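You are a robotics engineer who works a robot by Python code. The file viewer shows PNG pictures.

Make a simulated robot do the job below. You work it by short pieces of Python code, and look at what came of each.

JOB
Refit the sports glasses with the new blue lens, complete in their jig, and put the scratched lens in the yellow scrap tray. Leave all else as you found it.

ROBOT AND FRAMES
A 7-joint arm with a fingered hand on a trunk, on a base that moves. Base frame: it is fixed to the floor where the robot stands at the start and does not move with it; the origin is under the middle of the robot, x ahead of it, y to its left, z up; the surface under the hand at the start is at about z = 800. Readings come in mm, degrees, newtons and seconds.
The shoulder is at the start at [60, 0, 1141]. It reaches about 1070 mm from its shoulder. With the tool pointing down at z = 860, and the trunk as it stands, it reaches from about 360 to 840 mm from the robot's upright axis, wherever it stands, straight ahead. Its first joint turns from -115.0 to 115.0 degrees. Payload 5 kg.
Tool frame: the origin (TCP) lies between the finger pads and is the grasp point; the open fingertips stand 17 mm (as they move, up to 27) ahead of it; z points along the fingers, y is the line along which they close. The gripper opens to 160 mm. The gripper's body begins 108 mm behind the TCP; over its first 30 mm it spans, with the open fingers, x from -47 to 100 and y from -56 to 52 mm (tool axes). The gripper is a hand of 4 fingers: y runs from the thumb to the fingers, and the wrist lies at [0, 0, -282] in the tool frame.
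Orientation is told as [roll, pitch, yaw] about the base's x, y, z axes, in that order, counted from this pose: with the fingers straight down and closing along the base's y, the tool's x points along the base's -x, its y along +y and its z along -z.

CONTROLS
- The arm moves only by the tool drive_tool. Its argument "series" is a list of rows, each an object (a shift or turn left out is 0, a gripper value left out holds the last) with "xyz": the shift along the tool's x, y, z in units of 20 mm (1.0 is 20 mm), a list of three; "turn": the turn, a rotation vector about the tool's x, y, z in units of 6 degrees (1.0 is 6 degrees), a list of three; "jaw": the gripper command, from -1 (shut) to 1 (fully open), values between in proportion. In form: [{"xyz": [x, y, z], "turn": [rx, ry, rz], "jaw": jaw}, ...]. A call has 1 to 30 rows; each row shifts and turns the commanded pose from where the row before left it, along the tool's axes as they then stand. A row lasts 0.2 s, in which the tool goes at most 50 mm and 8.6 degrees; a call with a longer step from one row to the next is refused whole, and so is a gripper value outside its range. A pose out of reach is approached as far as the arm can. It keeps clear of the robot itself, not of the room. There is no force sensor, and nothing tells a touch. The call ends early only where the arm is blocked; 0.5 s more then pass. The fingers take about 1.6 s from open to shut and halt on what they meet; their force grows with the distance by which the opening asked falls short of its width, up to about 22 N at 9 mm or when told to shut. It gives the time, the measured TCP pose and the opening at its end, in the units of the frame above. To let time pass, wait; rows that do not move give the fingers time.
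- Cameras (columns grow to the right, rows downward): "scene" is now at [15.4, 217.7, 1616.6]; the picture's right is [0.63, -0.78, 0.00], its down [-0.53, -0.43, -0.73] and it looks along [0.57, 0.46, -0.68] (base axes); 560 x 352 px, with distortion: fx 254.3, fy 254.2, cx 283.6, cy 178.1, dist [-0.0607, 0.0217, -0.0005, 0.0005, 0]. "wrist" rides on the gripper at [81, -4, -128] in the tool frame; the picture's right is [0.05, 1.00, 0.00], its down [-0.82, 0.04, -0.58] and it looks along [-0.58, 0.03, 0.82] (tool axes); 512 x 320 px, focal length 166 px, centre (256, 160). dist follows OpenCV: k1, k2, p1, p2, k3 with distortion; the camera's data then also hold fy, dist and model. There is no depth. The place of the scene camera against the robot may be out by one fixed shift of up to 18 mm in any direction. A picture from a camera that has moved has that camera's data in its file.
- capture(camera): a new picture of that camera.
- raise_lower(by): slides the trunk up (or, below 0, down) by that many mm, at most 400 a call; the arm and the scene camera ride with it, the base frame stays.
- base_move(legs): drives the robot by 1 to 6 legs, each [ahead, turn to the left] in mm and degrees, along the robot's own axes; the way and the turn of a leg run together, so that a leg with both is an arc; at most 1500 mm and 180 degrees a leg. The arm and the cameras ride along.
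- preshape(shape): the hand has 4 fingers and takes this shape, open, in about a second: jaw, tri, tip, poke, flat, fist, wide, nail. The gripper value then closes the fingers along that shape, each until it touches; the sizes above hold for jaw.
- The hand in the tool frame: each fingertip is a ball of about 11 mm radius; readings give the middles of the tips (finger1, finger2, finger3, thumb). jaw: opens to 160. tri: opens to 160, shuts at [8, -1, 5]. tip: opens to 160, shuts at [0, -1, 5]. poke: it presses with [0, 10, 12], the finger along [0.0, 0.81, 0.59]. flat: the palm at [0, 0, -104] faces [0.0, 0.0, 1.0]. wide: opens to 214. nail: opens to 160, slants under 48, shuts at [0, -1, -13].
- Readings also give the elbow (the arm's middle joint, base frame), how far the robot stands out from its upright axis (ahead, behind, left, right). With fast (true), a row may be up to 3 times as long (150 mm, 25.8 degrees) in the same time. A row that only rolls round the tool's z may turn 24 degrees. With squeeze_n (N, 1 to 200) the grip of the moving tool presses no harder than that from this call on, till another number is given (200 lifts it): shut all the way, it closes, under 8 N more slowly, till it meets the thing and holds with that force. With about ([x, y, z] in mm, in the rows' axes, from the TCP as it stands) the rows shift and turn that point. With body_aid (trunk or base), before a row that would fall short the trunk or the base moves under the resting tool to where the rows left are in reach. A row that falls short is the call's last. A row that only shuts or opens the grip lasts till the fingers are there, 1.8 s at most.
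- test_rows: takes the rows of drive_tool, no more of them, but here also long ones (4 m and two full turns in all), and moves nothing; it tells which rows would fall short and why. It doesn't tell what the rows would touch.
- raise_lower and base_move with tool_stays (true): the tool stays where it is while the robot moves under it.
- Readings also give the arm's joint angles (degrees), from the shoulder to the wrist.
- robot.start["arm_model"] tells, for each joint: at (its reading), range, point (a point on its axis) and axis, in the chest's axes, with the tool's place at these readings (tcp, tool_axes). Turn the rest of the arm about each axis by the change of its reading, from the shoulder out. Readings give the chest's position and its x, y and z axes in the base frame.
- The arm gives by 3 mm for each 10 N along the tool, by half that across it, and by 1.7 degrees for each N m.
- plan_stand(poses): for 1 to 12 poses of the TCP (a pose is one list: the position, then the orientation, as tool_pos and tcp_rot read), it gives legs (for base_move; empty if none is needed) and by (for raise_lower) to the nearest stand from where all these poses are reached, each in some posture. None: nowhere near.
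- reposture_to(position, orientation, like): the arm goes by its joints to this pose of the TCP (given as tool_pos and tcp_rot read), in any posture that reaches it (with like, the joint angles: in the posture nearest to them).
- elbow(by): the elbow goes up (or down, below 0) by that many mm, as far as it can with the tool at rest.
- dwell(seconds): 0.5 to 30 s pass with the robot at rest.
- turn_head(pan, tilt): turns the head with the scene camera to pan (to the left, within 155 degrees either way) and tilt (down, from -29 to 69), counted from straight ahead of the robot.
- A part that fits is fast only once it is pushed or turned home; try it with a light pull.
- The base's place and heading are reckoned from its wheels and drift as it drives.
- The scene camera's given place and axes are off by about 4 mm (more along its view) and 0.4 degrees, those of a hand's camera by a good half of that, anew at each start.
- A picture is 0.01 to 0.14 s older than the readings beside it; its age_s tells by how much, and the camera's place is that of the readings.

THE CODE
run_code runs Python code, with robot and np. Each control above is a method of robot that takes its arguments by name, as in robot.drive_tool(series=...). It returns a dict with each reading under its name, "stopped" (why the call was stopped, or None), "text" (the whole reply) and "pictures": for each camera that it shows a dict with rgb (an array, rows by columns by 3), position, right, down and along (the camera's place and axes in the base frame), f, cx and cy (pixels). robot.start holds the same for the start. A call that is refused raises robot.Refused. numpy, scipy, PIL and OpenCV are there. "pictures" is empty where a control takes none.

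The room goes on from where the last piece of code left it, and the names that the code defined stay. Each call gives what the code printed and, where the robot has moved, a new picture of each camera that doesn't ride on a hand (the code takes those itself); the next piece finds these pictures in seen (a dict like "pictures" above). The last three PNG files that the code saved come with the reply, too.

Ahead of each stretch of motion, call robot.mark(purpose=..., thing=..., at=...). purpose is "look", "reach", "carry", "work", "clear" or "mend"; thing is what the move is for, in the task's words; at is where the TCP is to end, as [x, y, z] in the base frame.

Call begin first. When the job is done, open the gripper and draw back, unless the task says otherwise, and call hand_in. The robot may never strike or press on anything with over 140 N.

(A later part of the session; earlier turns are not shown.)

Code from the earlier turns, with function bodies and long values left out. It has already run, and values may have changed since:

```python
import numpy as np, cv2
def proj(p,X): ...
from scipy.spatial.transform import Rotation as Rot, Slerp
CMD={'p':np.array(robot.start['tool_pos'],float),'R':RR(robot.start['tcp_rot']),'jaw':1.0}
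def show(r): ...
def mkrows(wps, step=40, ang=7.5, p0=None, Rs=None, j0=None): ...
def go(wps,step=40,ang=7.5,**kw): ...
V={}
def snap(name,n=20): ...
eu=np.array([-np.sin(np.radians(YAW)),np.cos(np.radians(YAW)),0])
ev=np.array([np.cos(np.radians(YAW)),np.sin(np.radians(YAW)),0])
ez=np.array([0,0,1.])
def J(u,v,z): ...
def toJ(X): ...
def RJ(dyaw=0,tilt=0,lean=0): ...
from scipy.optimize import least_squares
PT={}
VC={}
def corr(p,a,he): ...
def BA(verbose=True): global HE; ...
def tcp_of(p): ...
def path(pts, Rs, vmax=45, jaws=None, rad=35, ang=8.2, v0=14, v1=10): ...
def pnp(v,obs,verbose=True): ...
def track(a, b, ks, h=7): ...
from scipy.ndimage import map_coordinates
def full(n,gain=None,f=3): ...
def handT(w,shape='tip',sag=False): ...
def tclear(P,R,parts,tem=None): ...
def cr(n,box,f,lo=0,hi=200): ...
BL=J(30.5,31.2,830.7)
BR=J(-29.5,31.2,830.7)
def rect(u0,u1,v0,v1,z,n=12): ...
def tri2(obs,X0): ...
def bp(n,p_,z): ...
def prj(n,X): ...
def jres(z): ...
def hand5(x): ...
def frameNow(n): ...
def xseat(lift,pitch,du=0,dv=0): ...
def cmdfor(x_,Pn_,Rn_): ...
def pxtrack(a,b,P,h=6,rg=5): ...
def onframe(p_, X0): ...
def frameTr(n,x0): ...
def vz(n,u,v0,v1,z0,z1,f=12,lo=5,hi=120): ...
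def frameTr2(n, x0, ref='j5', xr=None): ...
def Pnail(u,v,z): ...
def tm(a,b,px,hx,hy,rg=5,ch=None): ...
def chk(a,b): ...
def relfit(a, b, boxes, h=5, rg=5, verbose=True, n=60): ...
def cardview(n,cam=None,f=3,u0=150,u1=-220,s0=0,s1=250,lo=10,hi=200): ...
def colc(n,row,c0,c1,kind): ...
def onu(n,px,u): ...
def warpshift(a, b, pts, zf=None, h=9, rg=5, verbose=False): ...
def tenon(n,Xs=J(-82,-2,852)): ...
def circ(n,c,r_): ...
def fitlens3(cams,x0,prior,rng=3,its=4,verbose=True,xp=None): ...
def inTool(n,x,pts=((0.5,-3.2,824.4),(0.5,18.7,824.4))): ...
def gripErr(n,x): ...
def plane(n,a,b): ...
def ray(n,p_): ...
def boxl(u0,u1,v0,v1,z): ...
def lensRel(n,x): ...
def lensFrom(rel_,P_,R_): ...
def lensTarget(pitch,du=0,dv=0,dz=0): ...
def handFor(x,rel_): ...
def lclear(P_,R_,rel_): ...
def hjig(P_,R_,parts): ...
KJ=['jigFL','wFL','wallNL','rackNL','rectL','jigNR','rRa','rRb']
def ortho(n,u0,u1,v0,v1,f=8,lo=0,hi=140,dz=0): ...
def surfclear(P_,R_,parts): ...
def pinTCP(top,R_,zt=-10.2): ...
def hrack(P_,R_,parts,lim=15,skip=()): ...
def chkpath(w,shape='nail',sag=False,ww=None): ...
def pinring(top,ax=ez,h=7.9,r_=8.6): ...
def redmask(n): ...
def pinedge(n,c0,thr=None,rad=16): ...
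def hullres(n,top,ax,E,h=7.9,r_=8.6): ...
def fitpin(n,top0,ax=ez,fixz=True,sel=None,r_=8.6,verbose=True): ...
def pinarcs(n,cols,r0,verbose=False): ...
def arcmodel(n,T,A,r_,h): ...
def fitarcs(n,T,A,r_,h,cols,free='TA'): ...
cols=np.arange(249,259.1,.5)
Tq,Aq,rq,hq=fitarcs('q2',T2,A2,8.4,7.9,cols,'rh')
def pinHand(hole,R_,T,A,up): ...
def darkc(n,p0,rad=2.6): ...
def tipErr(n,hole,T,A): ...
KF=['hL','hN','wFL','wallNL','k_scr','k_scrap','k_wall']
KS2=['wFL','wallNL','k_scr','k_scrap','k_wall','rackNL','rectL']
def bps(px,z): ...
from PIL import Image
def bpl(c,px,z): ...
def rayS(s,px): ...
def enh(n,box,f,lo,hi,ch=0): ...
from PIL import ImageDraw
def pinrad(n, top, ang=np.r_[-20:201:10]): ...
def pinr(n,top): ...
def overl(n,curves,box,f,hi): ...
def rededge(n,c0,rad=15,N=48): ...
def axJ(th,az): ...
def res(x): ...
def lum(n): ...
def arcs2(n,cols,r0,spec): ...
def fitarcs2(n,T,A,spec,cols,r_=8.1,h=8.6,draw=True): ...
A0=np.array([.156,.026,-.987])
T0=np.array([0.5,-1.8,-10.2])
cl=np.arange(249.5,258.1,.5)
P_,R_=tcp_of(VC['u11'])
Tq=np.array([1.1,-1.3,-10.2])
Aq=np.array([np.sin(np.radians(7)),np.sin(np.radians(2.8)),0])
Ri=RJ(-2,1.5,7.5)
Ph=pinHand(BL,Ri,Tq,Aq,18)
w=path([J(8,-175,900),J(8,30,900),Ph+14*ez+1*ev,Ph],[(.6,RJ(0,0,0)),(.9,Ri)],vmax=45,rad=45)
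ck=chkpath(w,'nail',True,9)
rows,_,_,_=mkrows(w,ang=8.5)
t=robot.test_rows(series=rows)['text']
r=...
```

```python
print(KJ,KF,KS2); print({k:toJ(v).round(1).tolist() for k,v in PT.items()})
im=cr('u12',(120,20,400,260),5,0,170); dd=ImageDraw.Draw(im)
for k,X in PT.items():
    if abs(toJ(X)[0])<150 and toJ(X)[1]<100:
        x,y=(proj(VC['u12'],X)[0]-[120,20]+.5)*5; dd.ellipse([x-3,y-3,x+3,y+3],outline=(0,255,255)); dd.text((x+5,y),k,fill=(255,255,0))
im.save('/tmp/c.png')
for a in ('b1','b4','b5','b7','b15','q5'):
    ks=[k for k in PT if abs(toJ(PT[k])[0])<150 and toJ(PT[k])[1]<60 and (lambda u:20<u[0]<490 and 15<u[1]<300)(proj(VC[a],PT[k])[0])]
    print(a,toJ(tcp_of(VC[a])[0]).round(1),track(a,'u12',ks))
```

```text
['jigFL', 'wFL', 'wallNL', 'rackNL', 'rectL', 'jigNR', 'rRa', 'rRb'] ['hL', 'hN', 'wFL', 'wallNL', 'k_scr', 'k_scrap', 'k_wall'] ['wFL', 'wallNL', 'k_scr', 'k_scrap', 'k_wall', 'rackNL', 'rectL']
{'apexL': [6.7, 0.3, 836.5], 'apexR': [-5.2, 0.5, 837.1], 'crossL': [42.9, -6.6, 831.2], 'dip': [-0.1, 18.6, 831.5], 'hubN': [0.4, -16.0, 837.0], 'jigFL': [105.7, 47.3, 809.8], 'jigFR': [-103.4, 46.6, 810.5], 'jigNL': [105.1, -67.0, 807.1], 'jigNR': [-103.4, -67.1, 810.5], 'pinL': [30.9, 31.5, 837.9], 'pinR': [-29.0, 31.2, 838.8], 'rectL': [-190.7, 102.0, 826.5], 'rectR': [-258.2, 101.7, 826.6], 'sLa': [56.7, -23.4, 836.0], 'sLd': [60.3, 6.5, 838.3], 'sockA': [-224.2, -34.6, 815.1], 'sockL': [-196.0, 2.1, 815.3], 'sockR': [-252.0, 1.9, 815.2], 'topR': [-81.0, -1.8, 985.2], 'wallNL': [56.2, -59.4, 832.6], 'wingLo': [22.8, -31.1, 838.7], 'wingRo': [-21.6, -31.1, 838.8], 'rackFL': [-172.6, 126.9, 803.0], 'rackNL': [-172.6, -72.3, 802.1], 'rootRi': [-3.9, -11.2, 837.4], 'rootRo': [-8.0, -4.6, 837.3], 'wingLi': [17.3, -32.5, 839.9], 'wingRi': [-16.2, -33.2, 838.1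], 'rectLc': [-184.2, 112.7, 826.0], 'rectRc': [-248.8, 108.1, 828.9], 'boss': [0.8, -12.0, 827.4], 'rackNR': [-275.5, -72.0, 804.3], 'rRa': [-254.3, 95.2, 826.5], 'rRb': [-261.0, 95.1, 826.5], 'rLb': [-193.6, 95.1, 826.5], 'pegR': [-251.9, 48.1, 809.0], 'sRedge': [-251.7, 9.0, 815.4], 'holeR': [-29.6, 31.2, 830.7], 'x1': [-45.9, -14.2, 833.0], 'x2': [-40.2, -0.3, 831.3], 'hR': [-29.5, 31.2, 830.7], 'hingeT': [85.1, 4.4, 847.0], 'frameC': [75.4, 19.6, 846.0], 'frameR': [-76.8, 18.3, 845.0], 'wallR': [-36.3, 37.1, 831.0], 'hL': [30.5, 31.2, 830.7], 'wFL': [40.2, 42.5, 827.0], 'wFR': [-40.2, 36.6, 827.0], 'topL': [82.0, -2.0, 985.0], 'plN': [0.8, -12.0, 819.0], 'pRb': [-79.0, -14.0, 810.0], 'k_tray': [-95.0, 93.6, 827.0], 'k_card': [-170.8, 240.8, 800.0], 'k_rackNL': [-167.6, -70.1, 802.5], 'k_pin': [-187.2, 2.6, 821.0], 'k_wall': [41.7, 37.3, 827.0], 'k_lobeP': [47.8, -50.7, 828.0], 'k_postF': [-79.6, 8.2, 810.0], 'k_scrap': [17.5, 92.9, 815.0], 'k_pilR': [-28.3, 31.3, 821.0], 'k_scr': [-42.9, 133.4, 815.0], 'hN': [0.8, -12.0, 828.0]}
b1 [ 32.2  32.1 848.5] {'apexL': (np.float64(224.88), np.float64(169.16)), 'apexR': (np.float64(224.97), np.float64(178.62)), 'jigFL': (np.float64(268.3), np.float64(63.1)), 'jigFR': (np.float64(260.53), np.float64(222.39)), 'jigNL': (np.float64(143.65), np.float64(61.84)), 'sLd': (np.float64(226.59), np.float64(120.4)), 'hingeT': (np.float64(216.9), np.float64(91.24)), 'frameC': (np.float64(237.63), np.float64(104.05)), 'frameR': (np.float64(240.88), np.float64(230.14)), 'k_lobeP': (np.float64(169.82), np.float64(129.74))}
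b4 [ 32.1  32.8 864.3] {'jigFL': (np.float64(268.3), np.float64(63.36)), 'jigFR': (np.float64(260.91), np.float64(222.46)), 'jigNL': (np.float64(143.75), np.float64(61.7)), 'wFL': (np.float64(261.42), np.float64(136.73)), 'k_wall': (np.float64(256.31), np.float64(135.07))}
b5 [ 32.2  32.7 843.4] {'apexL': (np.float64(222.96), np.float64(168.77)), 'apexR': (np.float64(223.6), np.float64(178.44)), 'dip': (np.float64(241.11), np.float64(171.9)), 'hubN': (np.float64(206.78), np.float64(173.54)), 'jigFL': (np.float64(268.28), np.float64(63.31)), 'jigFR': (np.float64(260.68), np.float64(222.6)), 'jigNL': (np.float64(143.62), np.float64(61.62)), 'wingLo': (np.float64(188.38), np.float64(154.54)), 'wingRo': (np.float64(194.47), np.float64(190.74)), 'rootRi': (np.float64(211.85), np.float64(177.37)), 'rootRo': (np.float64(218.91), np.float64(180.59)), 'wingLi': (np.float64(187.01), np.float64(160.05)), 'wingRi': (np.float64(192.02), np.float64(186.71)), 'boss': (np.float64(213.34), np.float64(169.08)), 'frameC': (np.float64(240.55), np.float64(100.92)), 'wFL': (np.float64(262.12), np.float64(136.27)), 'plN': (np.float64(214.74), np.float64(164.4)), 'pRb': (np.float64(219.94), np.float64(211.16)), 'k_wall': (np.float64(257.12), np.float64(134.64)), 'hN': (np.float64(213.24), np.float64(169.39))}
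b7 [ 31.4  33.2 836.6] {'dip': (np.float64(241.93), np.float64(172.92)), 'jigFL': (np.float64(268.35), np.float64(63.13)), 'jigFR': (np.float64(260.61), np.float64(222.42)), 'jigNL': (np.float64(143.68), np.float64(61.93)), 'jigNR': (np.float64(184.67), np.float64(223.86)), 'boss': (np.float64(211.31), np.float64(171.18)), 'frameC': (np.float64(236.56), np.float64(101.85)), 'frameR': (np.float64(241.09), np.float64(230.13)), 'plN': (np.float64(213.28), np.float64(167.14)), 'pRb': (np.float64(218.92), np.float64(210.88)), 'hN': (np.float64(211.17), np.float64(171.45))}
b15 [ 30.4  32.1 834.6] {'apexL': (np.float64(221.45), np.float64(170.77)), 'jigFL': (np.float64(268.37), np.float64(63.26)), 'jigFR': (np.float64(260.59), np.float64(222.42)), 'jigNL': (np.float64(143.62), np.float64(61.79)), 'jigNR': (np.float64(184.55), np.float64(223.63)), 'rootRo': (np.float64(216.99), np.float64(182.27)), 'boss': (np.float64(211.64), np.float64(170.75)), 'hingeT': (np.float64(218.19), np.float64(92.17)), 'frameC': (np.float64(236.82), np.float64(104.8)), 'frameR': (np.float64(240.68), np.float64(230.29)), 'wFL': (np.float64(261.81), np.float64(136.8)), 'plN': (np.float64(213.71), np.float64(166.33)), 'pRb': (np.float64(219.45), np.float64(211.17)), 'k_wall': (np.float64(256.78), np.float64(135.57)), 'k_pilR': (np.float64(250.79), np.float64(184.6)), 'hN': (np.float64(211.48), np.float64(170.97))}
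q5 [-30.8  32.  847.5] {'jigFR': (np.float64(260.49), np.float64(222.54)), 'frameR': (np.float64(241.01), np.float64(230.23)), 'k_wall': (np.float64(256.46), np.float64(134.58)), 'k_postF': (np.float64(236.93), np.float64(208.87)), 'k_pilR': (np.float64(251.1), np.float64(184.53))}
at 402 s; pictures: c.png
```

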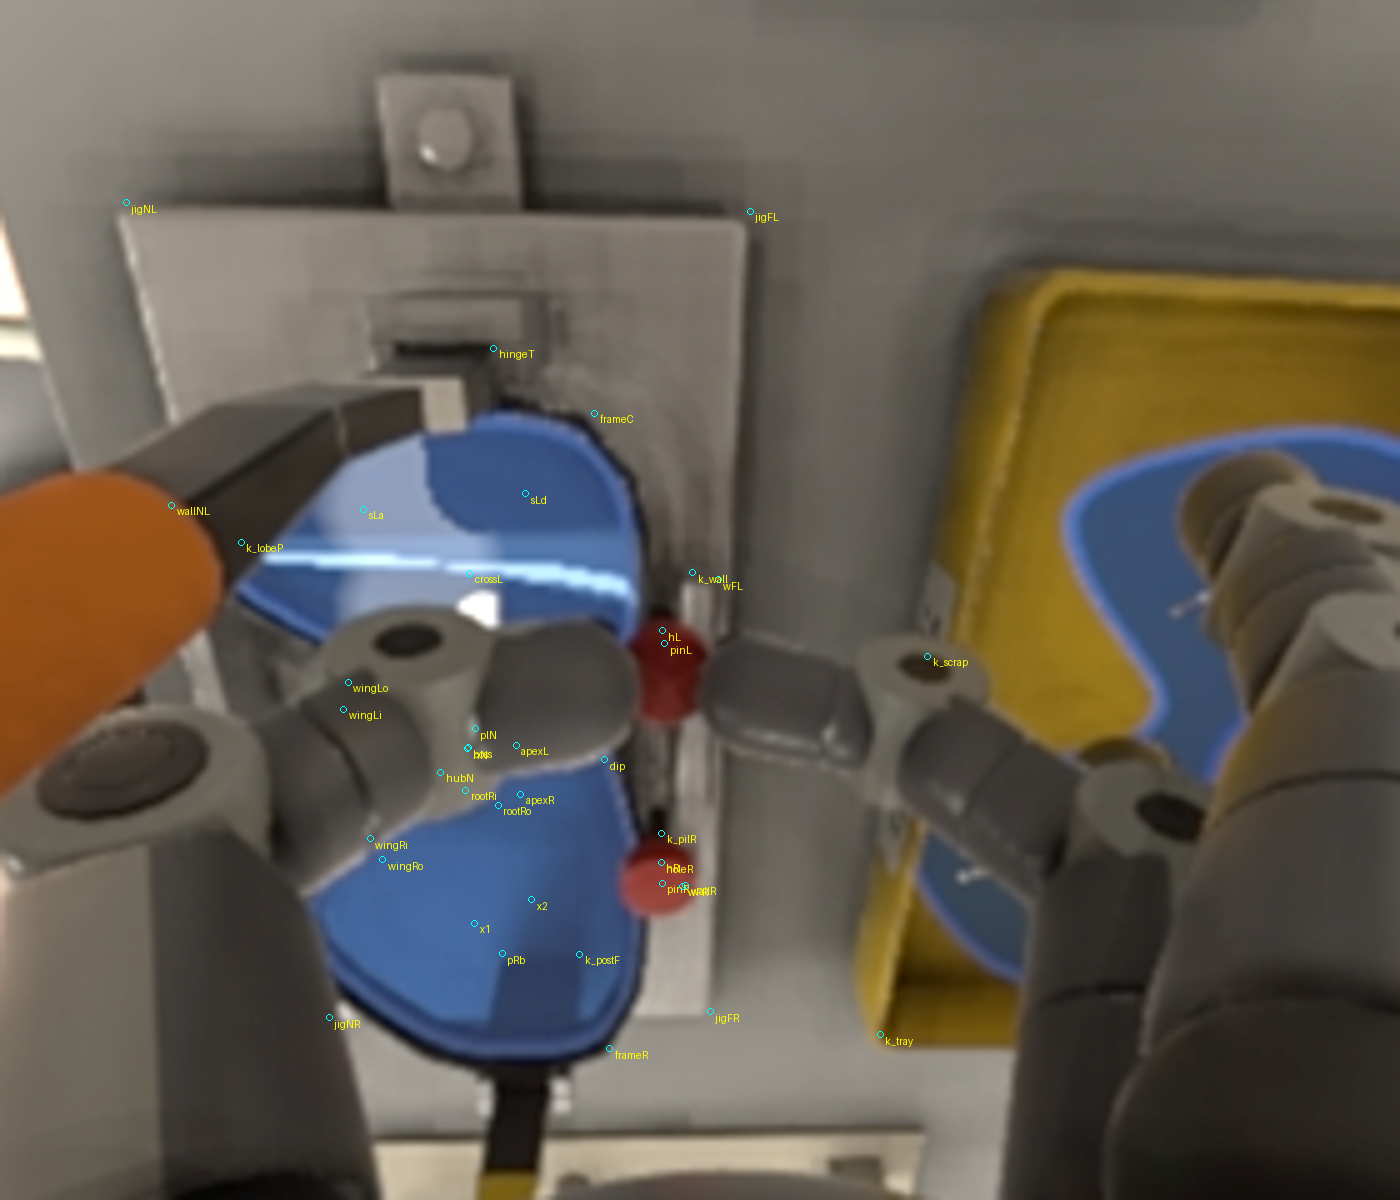

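```python
KL=['jigFL','jigFR','jigNL','wFL','k_wall']
ob=track('b4','u12',KL); P_,R_=pnp('u12',ob)
print({k:(np.array(v)-proj(VC['u12'],PT[k])[0]).round(2) for k,v in ob.items()})
pinr('u12',J(-29.5,31.2,839))
print('b4 hole',toJ(bp('b4',darkc('b4',proj(VC['b4'],BL)[0]),830.7)).round(1))
T2,A2=fitarcs2('u12',Tq,Aq,[('C',1),('L',-1),('C',-1)],cl)
e=tipErr('u12',BL,Tq,Aq)
overl('u12',pinring(P_+R_@Tq,R_@Aq,8.6,8.1)+pinring(BL,ez,10,3.8)+pinring(BR+8.4*ez,ez,8.4,8.1),(232,130,276,208),14,110).save('/tmp/c.png')
```

```text
u12 tcp [ 34.7  35.2 849.9] act-cmd [4.  2.2 2.8] rms 0.21
{'jigFL': array([0.31, 0.  ]), 'jigFR': array([ 0.27, -0.  ]), 'jigNL': array([0.04, 0.05]), 'wFL': array([-0.3 ,  0.17]), 'k_wall': array([-0.38, -0.15])}
u12 [-29.5  32.1 839. ] r 8.64 dist 196.0 in tool [-65.1  -1.2   2.7]
b4 hole [ 31.1  27.3 830.7]
u12 top [  1.83  -1.09 -10.2 ] axis deg (x,y) [12.4 15.3] tip [-1.23 -4.86  3.25] rms 0.44
u12 tip - hole [ 4.09  2.12 15.14] axis [-0.006  0.02   1.   ]
at 402 s; pictures: c.png
```

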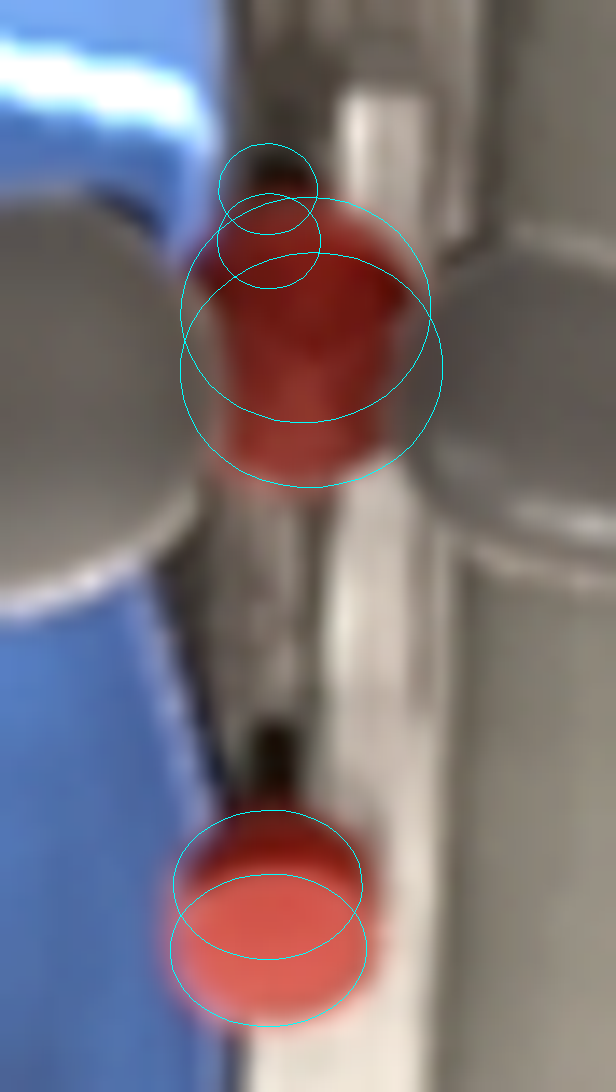

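```python
BL2=J(30.5,31.8,830.7)
e=tipErr('u12',BL2,Tq,Aq); p0=CMD['p'].copy(); dl=-e[0]*eu-e[1]*ev
robot.mark(purpose='carry',thing='red pin',at=[float(a) for a in p0+dl-11*ez])
r=go([(p0+.6*dl-4*ez,Ri,None),(p0+dl-8.5*ez,Ri,None),(p0+dl-11*ez,Ri,None)],squeeze_n=14)
snap('u13',40); ob=track('b15','u13',KL) ; P_,R_=pnp('u13',ob); print(ob.keys())
pinr('u13',J(-29.5,31.2,839)); e=tipErr('u13',BL2,Tq,Aq)
overl('u13',pinring(P_+R_@Tq,R_@Aq,8.6,8.1)+pinring(BL2,ez,10,3.8)+pinring(BR+8.4*ez+.6*ev,ez,8.4,8.1),(232,130,276,212),13,110).save('/tmp/c.png'); print(tclear(P_,R_,handT(8,'nail',True)))
```

```text
u12 tip - hole [ 4.09  1.52 15.14] axis [-0.006  0.02   1.   ]
t 402.9 pos [452.1, 380.2, 839.3] rot [1.7, 7.3, -79.7] w 8.1 stop None | cmd [452.3 375.6 836.1] [  1.5   7.5 -79.8]
  tips [[30.8, 96.1, 4.2], [-0.2, 13.4, -11.5], [-29.7, 95.7, 4.2], [0.1, -20.0, -12.7]] q [-38.1, 37.3, 3.9, 108.6, -2.4, 33.8, 16.9] chest [0.1, 0.5, 1139.0]
std 2.9884770714555913
u13 cam [433.6 441.1 976.6] in tool [  80.2   -3.5 -128.3]
u13 tcp [ 30.6  33.1 838.7] act-cmd [4.1 1.6 2.6] rms 0.36
dict_keys(['jigFL', 'jigFR', 'jigNL', 'wFL', 'k_wall'])
u13 [-28.1  32.2 839. ] r 8.74 dist 184.0 in tool [-58.2   1.1  -7.6]
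u13 tip - hole [ 0.06 -0.63  3.92] axis [-0.003  0.021  1.   ]
{'cam': 9.7, 'rod': 17.5, 'body': 9.8, 'thumb': 32.0, 'f2': 54.4, 'f1': 60.9, 'f3': 77.6}
at 403 s; pictures: scene, c.png
```

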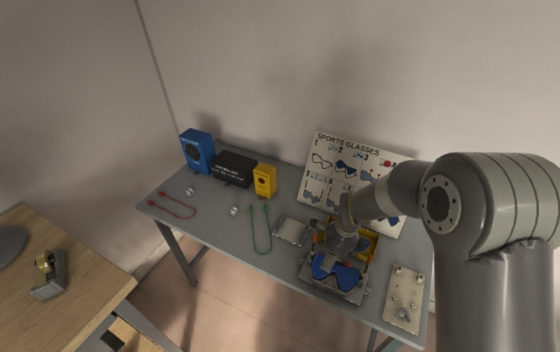

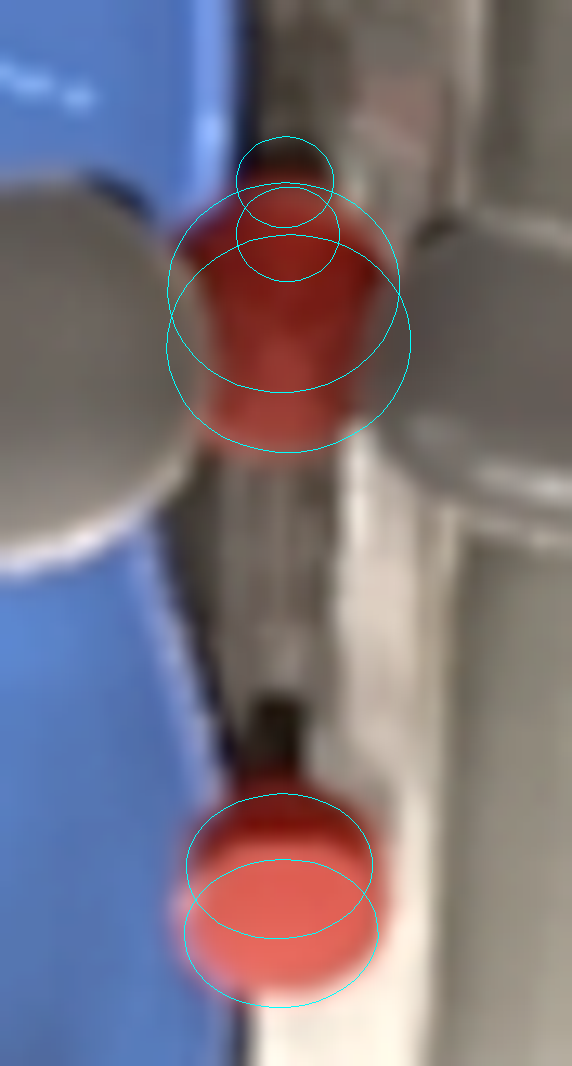

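```python
PT['pinR2']=J(-29.5,32.1,839); PT['clampL']=bp('u12',(120+443/5-.5,20+138/5-.5),806)
KL2=['jigFL','jigFR','jigNL','pinR2','frameR','clampL','k_wall','frameC','k_tray']
ob=track('u12','u13',KL2); P_,R_=pnp('u13',ob)
print({k:(np.array(v)-proj(VC['u13'],PT[k])[0]).round(2) for k,v in ob.items()})
pinr('u13',J(-29.5,31.2,839)); e=tipErr('u13',BL2,Tq,Aq)
ob2={k:v for k,v in ob.items() if k in('jigFL','jigFR','jigNL','clampL','frameR')}; pnp('u13',ob2); pinr('u13',J(-29.5,31.2,839)); e=tipErr('u13',BL2,Tq,Aq)
A=Image.new('RGB',(1500,1100))
for i,n in enumerate(('u12','u13')):
    A.paste(overl(n,pinring(BL2,ez,10,3.8)+pinring(BR+8.4*ez+.6*ev,ez,8.4,8.1),(226,125,281,209),13,110),(i*750,0))
A.save('/tmp/c.png')
```

```text
u13 tcp [ 30.2  33.1 839.4] act-cmd [3.6 1.7 3.3] rms 0.31
{'jigFL': array([-0.23,  0.09]), 'jigFR': array([ 0.03, -0.06]), 'jigNL': array([ 0.01, -0.28]), 'pinR2': array([ 0.13, -0.11]), 'frameR': array([-0.07,  0.06]), 'clampL': array([0.17, 0.21]), 'k_wall': array([-0.16,  0.95]), 'frameC': array([-0.14, -0.54]), 'k_tray': array([ 0.36, -0.3 ])}
u13 [-29.   32.2 839. ] r 8.77 dist 185.0 in tool [-58.7   1.1  -7.1]
u13 tip - hole [-0.41 -0.57  4.64] axis [-0.006  0.02   1.   ]
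u13 tcp [ 30.2  33.1 839.5] act-cmd [3.7 1.7 3.4] rms 0.14
u13 [-29.   32.3 839. ] r 8.77 dist 185.0 in tool [-58.7   1.1  -7.1]
u13 tip - hole [-0.37 -0.54  4.68] axis [-0.006  0.019  1.   ]
at 403 s; pictures: c.png
```

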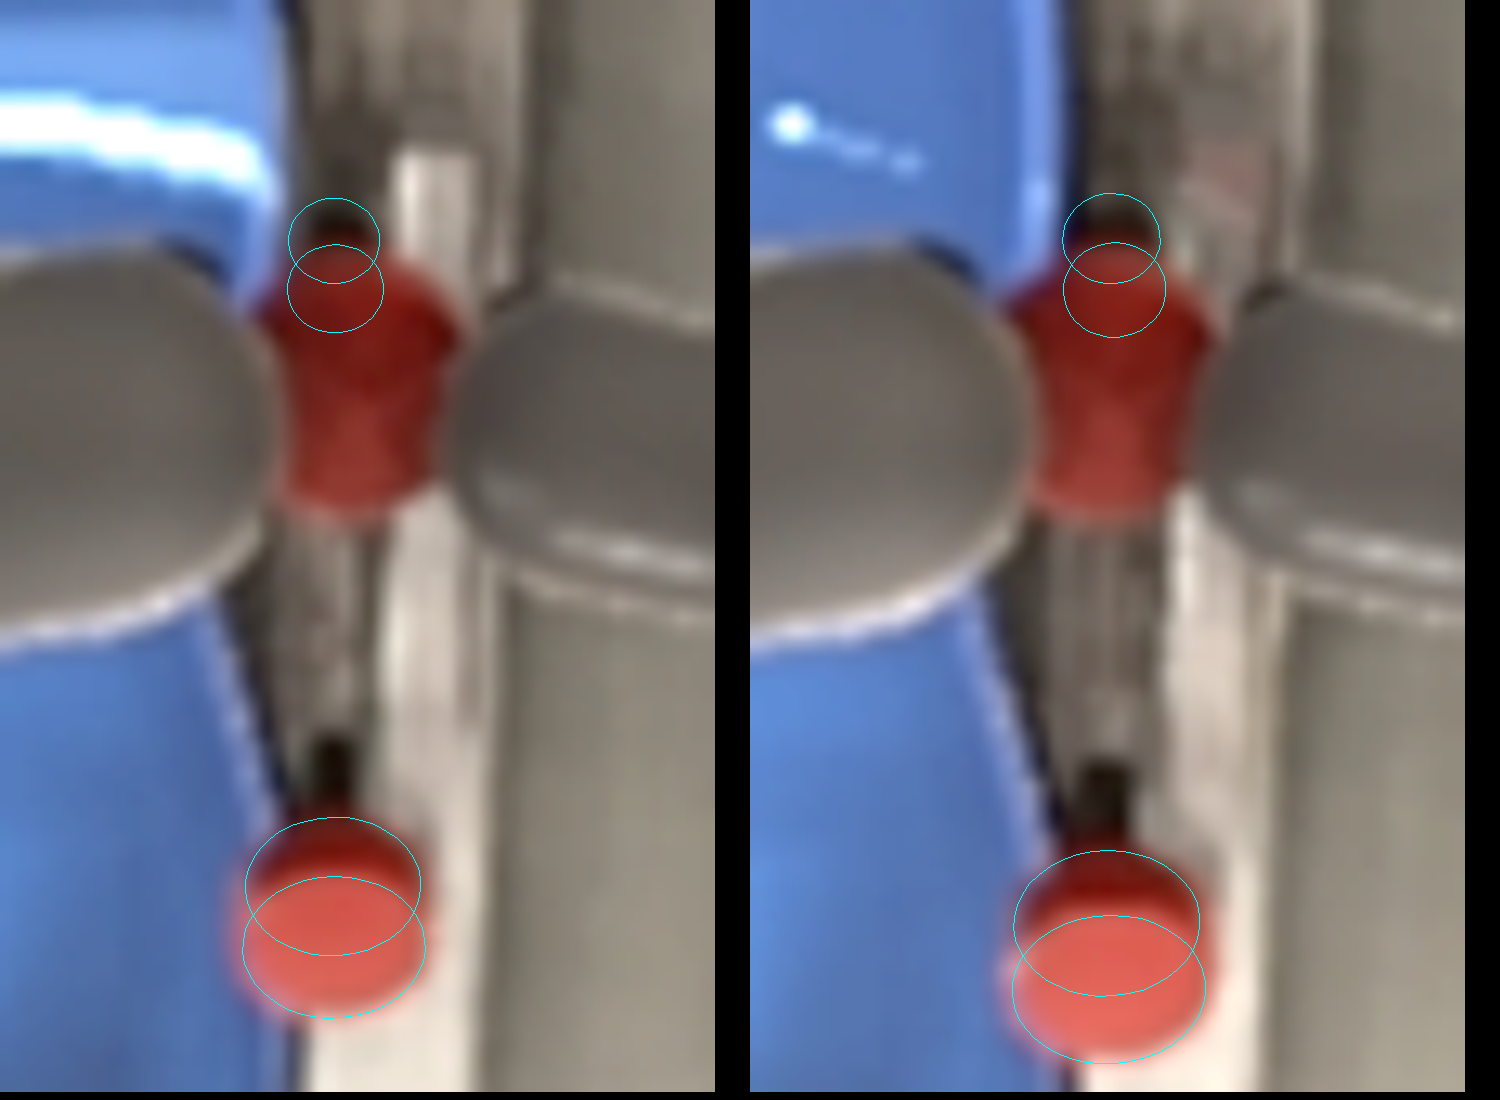

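```python
p0=CMD['p'].copy(); dl=0.5*eu+0.4*ev
robot.mark(purpose='work',thing='red pin',at=[float(a) for a in p0+dl-8.5*ez])
r=go([(p0+dl-3*ez,Ri,None),(p0+dl-5*ez,Ri,None),(p0+dl-7*ez,Ri,None),(p0+dl-8.5*ez,Ri,None)],squeeze_n=16)
KL3=['jigFL','jigFR','jigNL','clampL','frameR']
snap('u14',40); ob=track('u13','u14',KL3); P_,R_=pnp('u14',ob); print(ob.keys())
pinr('u14',J(-29.5,31.2,839)); e=tipErr('u14',BL2,Tq,Aq)
A=Image.new('RGB',(1500,1100))
for i,n in enumerate(('u13','u14')):
    P_,R_=tcp_of(VC[n]); A.paste(overl(n,pinring(P_+R_@Tq,R_@Aq,8.6,8.1)+pinring(BR+8.4*ez+.6*ev,ez,8.4,8.1),(226,130,281,214),13,110),(i*750,0))
A.save('/tmp/c.png')
```

```text
t 403.9 pos [452.4, 379.1, 838.6] rot [1.9, 7.4, -79.7] w 10.8 stop None | cmd [452.6 376.1 827.6] [  1.5   7.5 -79.8]
  tips [[30.3, 94.8, 4.0], [0.3, 13.0, -12.5], [-29.6, 94.6, 3.7], [-0.2, -19.0, -16.1]] q [-38.0, 37.7, 3.9, 108.5, -2.2, 33.3, 17.0] chest [0.1, -1.0, 1137.3]
std 3.176839739717584
u14 cam [432.8 441.3 974.5] in tool [  81.7   -4.  -126.6]
u14 tcp [ 30.2  32.9 837.1] act-cmd [3.2 1.  9.5] rms 0.07
dict_keys(['jigFL', 'jigFR', 'jigNL', 'clampL', 'frameR'])
u14 [-29.   32.4 839. ] r 8.68 dist 183.0 in tool [-58.5   1.5  -9.5]
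u14 tip - hole [-0.39 -0.79  2.29] axis [-0.007  0.015  1.   ]
at 404 s; pictures: scene, c.png
```

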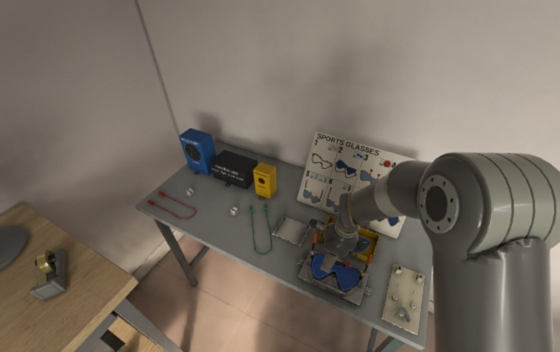

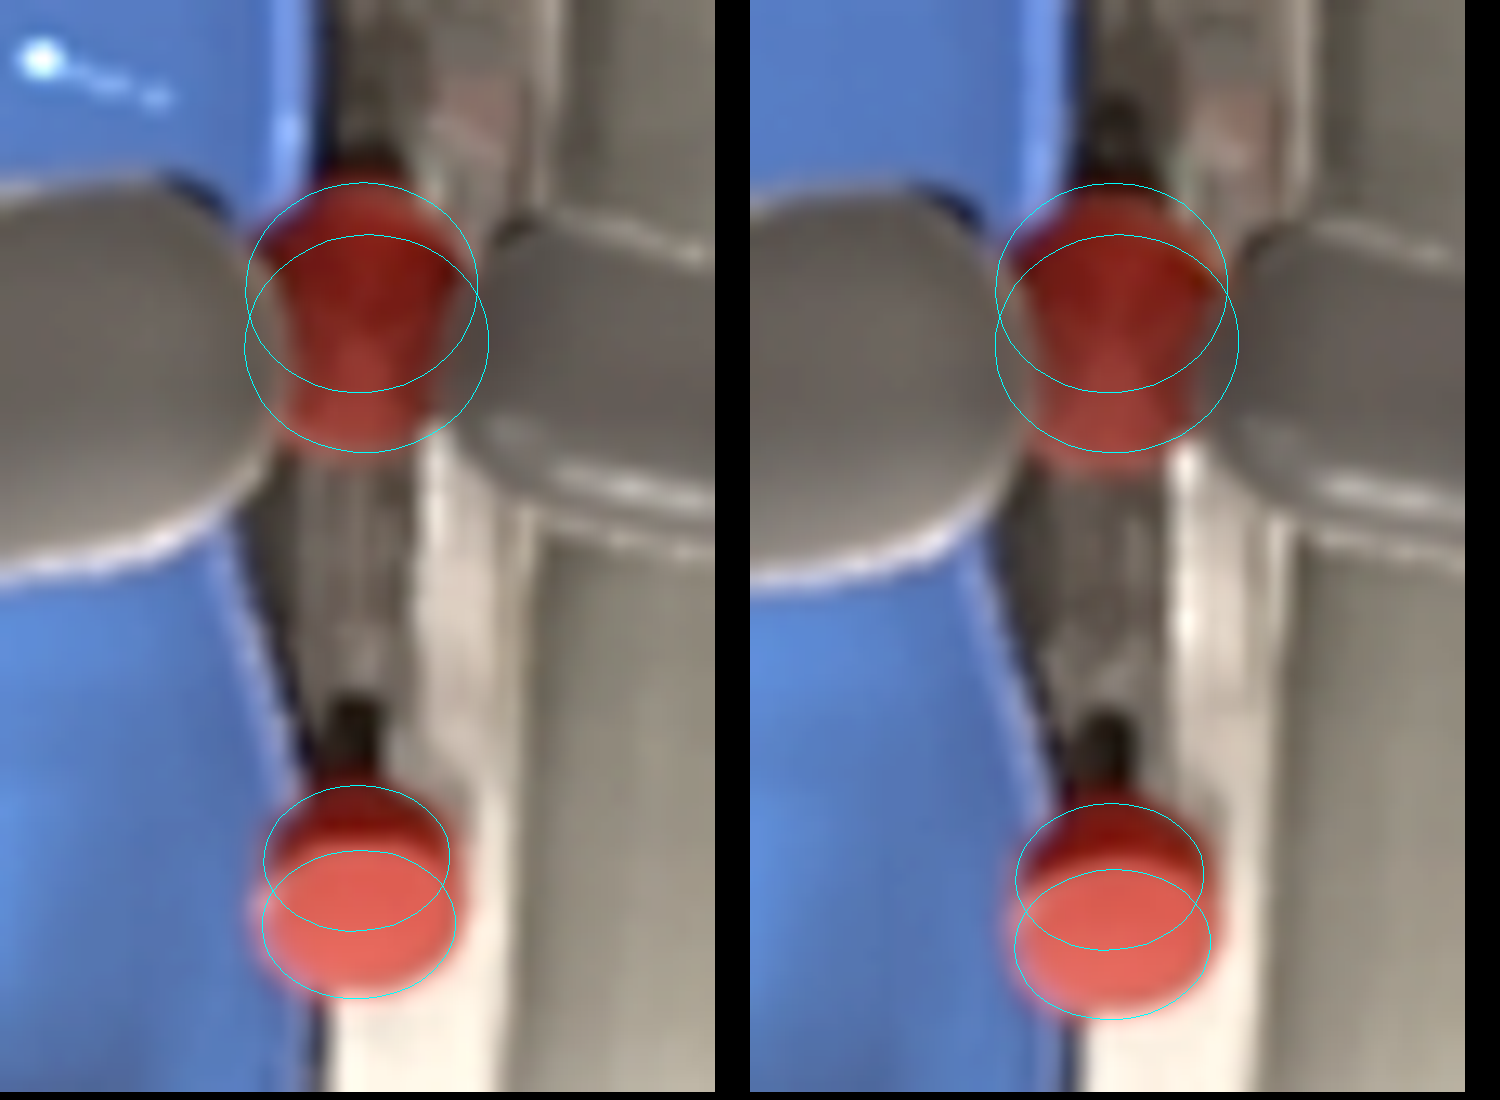

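```python
P14,R14=tcp_of(VC['u14'])
for n,zs in (('u13',(-10.2,-6.5)),('u14',(-10.2,-8.6,-7.8,-7.0))):
    for z in zs:
        T_=np.array([Tq[0]-(z+10.2)*.68-(0.8 if n=='u14' else 0),-1.5,z])
        # place only, axis kept
        for it in range(2):
            E=arcs2(n,cl,arcmodel(n,T_,Aq,8.1,8.6),[('C',1),('L',-1),('C',-1)])
            s=least_squares(lambda y:np.concatenate([m(e[:,0])-e[:,1] for m,e in list(zip(arcmodel(n,T_+[y[0],y[1],0],Aq,8.3,8.6),E))[::2]]),[0,0],loss='soft_l1',f_scale=.2)
            T_=T_+[s.x[0],s.x[1],0]
        print(n,T_.round(2),np.sqrt((s.fun**2).mean()).round(2),end='  '); tipErr(n,BL2,T_,Aq)
A=Image.new('RGB',(1600,1000))
for i,n in enumerate(('q5','q7','q8','b15','u9','u12','u13','u14')):
    hi=np.percentile(V[n]['rgb'][145:165,248:259,0],99)*1.3
    A.paste(cr(n,(237,135,270,175),12,0,hi),((i%4)*400,(i//4)*500))
A.save('/tmp/c.png')
```

```text
u13 [  1.05  -2.1  -10.2 ] 0.22  u13 tip - hole [-0.39 -1.34  4.65] axis [-0.006  0.019  1.   ]
u13 [-1.37 -1.8  -6.5 ] 0.4  u13 tip - hole [-2.33 -0.99  0.68] axis [-0.006  0.019  1.   ]
u14 [ -0.18  -1.69 -10.2 ] 0.28  u14 tip - hole [-1.65 -1.22  2.11] axis [-0.007  0.015  1.   ]
u14 [-1.24 -1.5  -8.6 ] 0.37  u14 tip - hole [-2.5 -1.   0.4] axis [-0.007  0.015  1.   ]
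u14 [-1.77 -1.41 -7.8 ] 0.43  u14 tip - hole [-2.93 -0.9  -0.46] axis [-0.007  0.015  1.   ]
u14 [-2.3  -1.32 -7.  ] 0.49  u14 tip - hole [-3.36 -0.79 -1.32] axis [-0.007  0.015  1.   ]
at 404 s; pictures: c.png
```

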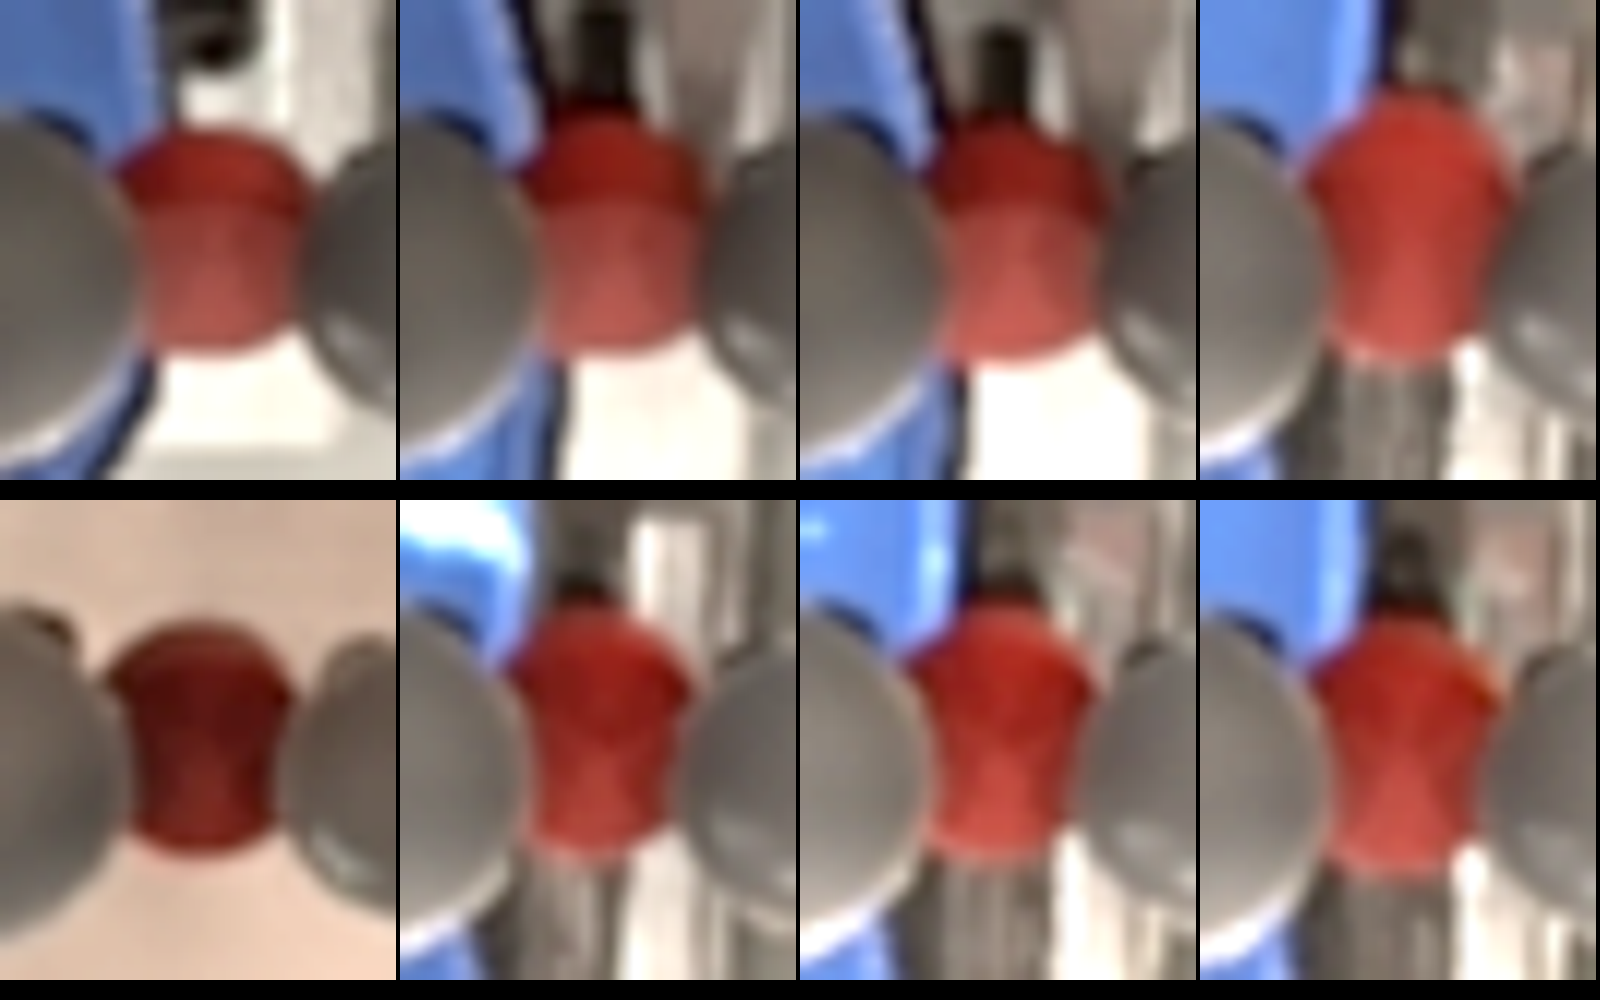

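```python
p0=CMD['p'].copy(); dl=2.4*eu+0.5*ev
robot.mark(purpose='mend',thing='red pin',at=[float(a) for a in p0+dl+3.5*ez])
r=go([(p0+5*ez,Ri,None),(p0+9.5*ez,Ri,None),(p0+10*ez+.7*dl,Ri,None),(p0+9.5*ez+dl,Ri,None),(p0+7.5*ez+dl,Ri,None),(p0+5.5*ez+dl,Ri,None),(p0+3.5*ez+dl,Ri,None)])
def pinview(n,prev,z=-7):
    snap(n,40); ob=track(prev,n,KL3); P_,R_=pnp(n,ob); print(list(ob)); pinr(n,J(-29.5,31.2,839))
    T_=np.array([-1.4,-1.6,z])
    for it in range(3):
        E=arcs2(n,cl,arcmodel(n,T_,Aq,8.1,8.6),[('C',1),('L',-1),('C',-1)])
        s=least_squares(lambda y:np.concatenate([m(e[:,0])-e[:,1] for m,e in list(zip(arcmodel(n,T_+[y[0],y[1],0],Aq,8.3,8.6),E))[::2]]),[0,0],loss='soft_l1',f_scale=.2); T_=T_+[s.x[0],s.x[1],0]
    print('T',T_.round(2)); tipErr(n,BL2,T_,Aq)
    A=Image.new('RGB',(1500,1100))
    for i,m in enumerate((prev,n)):
        A.paste(overl(m,pinring(BL2+8.4*ez,ez,8.4,8.1)+pinring(BR+8.4*ez+1*ev+.5*eu,ez,8.4,8.1),(226,130,281,214),13,110),(i*750,0))
    A.save('/tmp/c.png')
pinview('u15','u14')
```

```text
t 405.7 pos [452.3, 381.4, 839.4] rot [1.8, 7.3, -79.8] w 9.4 stop None | cmd [452.6 378.6 831.1] [  1.5   7.5 -79.8]
  tips [[31.0, 95.4, 5.1], [0.2, 12.8, -11.8], [-29.6, 93.9, 4.1], [-0.1, -20.0, -13.8]] q [-38.4, 37.7, 3.8, 108.2, -2.4, 33.7, 17.2] chest [0.4, -1.0, 1137.2]
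std 3.760363993323383
u15 cam [432.4 442.8 974.2] in tool [  80.6   -4.8 -125.8]
u15 tcp [ 32.2  32.9 837.4] act-cmd [2.8 0.5 6.3] rms 0.05
['jigFL', 'jigFR', 'jigNL', 'clampL', 'frameR']
u15 [-28.9  32.5 839. ] r 8.53 dist 185.0 in tool [-60.4   1.7  -9.3]
T [-2.31 -1.9  -7.  ]
u15 tip - hole [-1.3  -1.4  -1.05] axis [-0.006  0.017  1.   ]
at 406 s; pictures: scene, c.png
```

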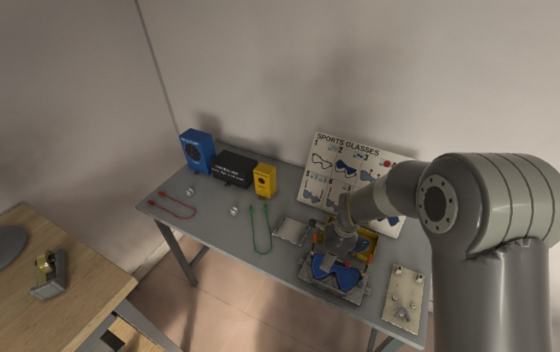

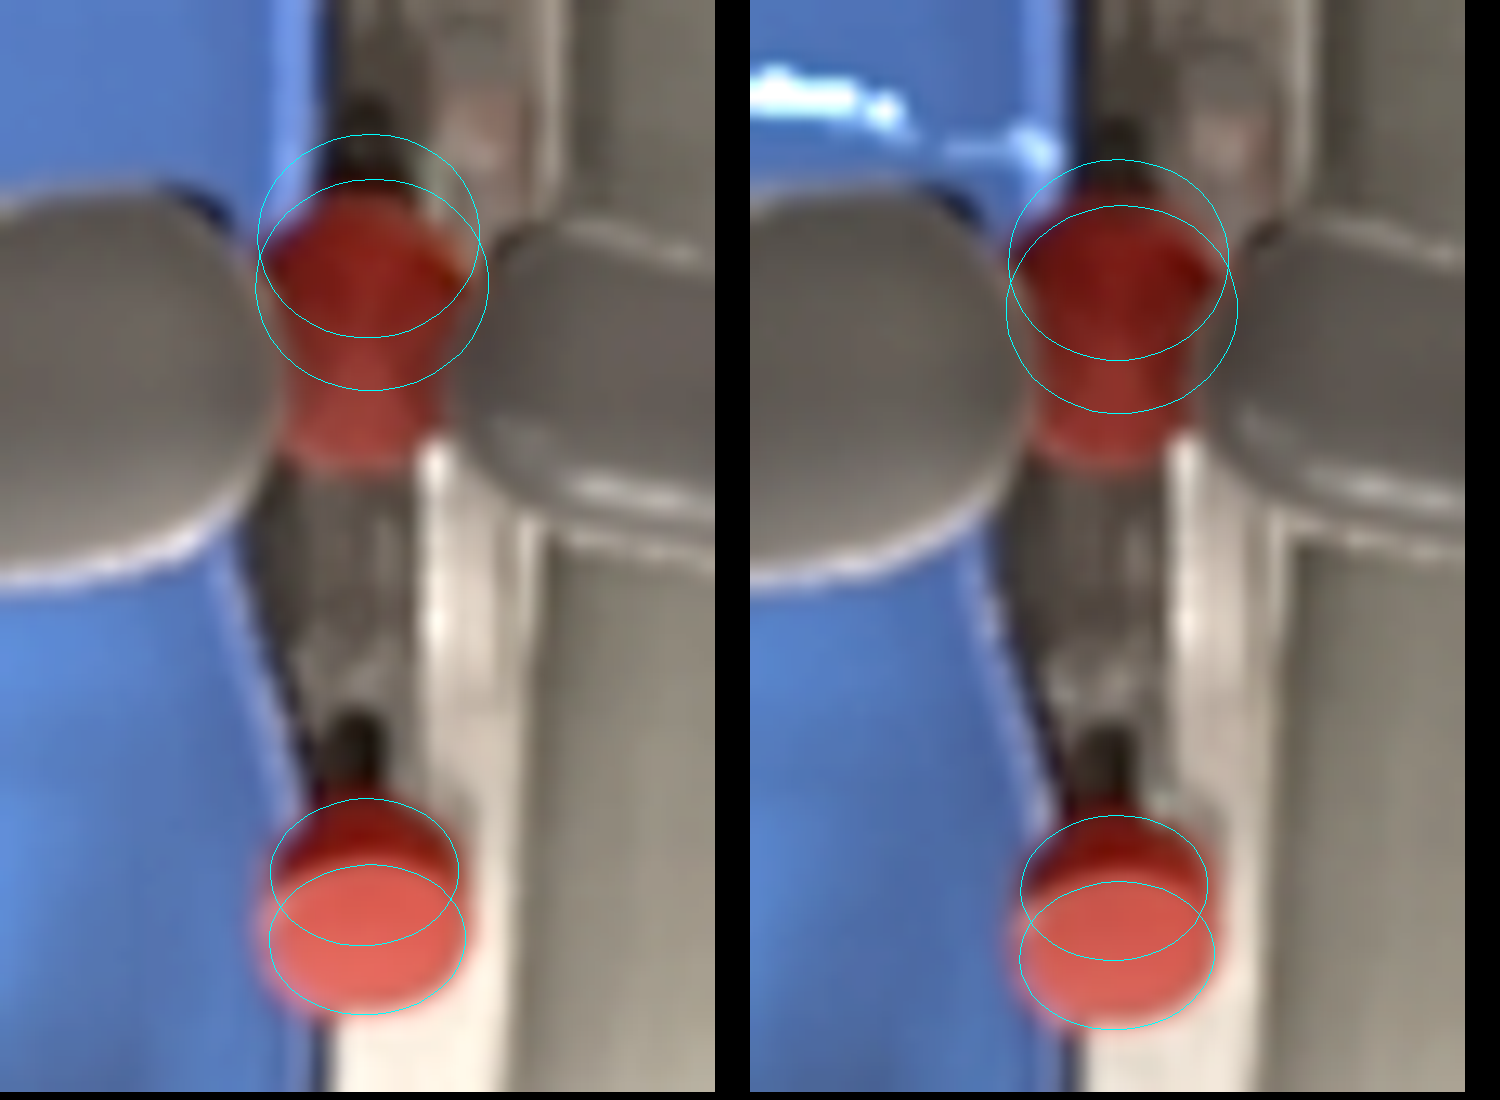

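```python
snap('u15b',80); VC['u15b']=dict(VC['u15']); 
A=Image.new('RGB',(1600,1100))
for i,n in enumerate(('u13','u14','u15b')):
    im=V[n]['rgb'].astype(float); hi=np.percentile(im[145:165,248:259,0],99)
    A.paste(enh(n,(238,134,270,170),15,hi*.45,hi*1.05,0),(i*520,0)); A.paste(enh(n,(238,134,270,170),15,hi*.05,hi*.75,1),(i*520,550))
    print(n,'R',(im[140:170,252:256,0].mean(1)/hi*100).round(0)); print(n,'G',(im[140:170,252:256,1].mean(1)/hi*100).round(0))
A.save('/tmp/c.png')
```

```text
std 3.40378689996894
u15b cam [432.4 442.8 974.2] in tool [  80.6   -4.8 -125.8]
u13 R [32. 22. 22. 39. 68. 81. 82. 80. 80. 78. 75. 75. 74. 73. 73. 78. 84. 88. 91. 91. 93. 96. 97. 95. 92. 76. 63. 60. 59. 63.]
u13 G [28. 16. 10. 11. 24. 25. 20. 15. 14. 13. 14. 13. 14. 14. 15. 18. 23. 26. 28. 28. 29. 31. 32. 36. 46. 48. 48. 50. 51. 55.]
u14 R [23. 23. 17. 18. 32. 58. 70. 74. 76. 79. 80. 80. 78. 77. 77. 79. 83. 87. 90. 92. 93. 95. 95. 98. 98. 93. 73. 56. 50. 51.]
u14 G [18. 19. 12.  7.  9. 19. 20. 17. 16. 15. 16. 16. 16. 17. 18. 20. 23. 26. 29. 31. 31. 32. 32. 34. 38. 45. 41. 41. 42. 44.]
u15b R [19. 20. 21. 22. 31. 48. 59. 68. 76. 78. 77. 77. 76. 75. 77. 80. 85. 89. 92. 93. 94. 95. 97. 98. 97. 92. 71. 55. 50. 50.]
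u15b G [16. 17. 17. 13. 11. 16. 14. 13. 14. 14. 13. 13. 13. 14. 15. 17. 20. 23. 26. 27. 27. 27. 27. 28. 34. 42. 41. 40. 41. 43.]
at 406 s; pictures: c.png
```

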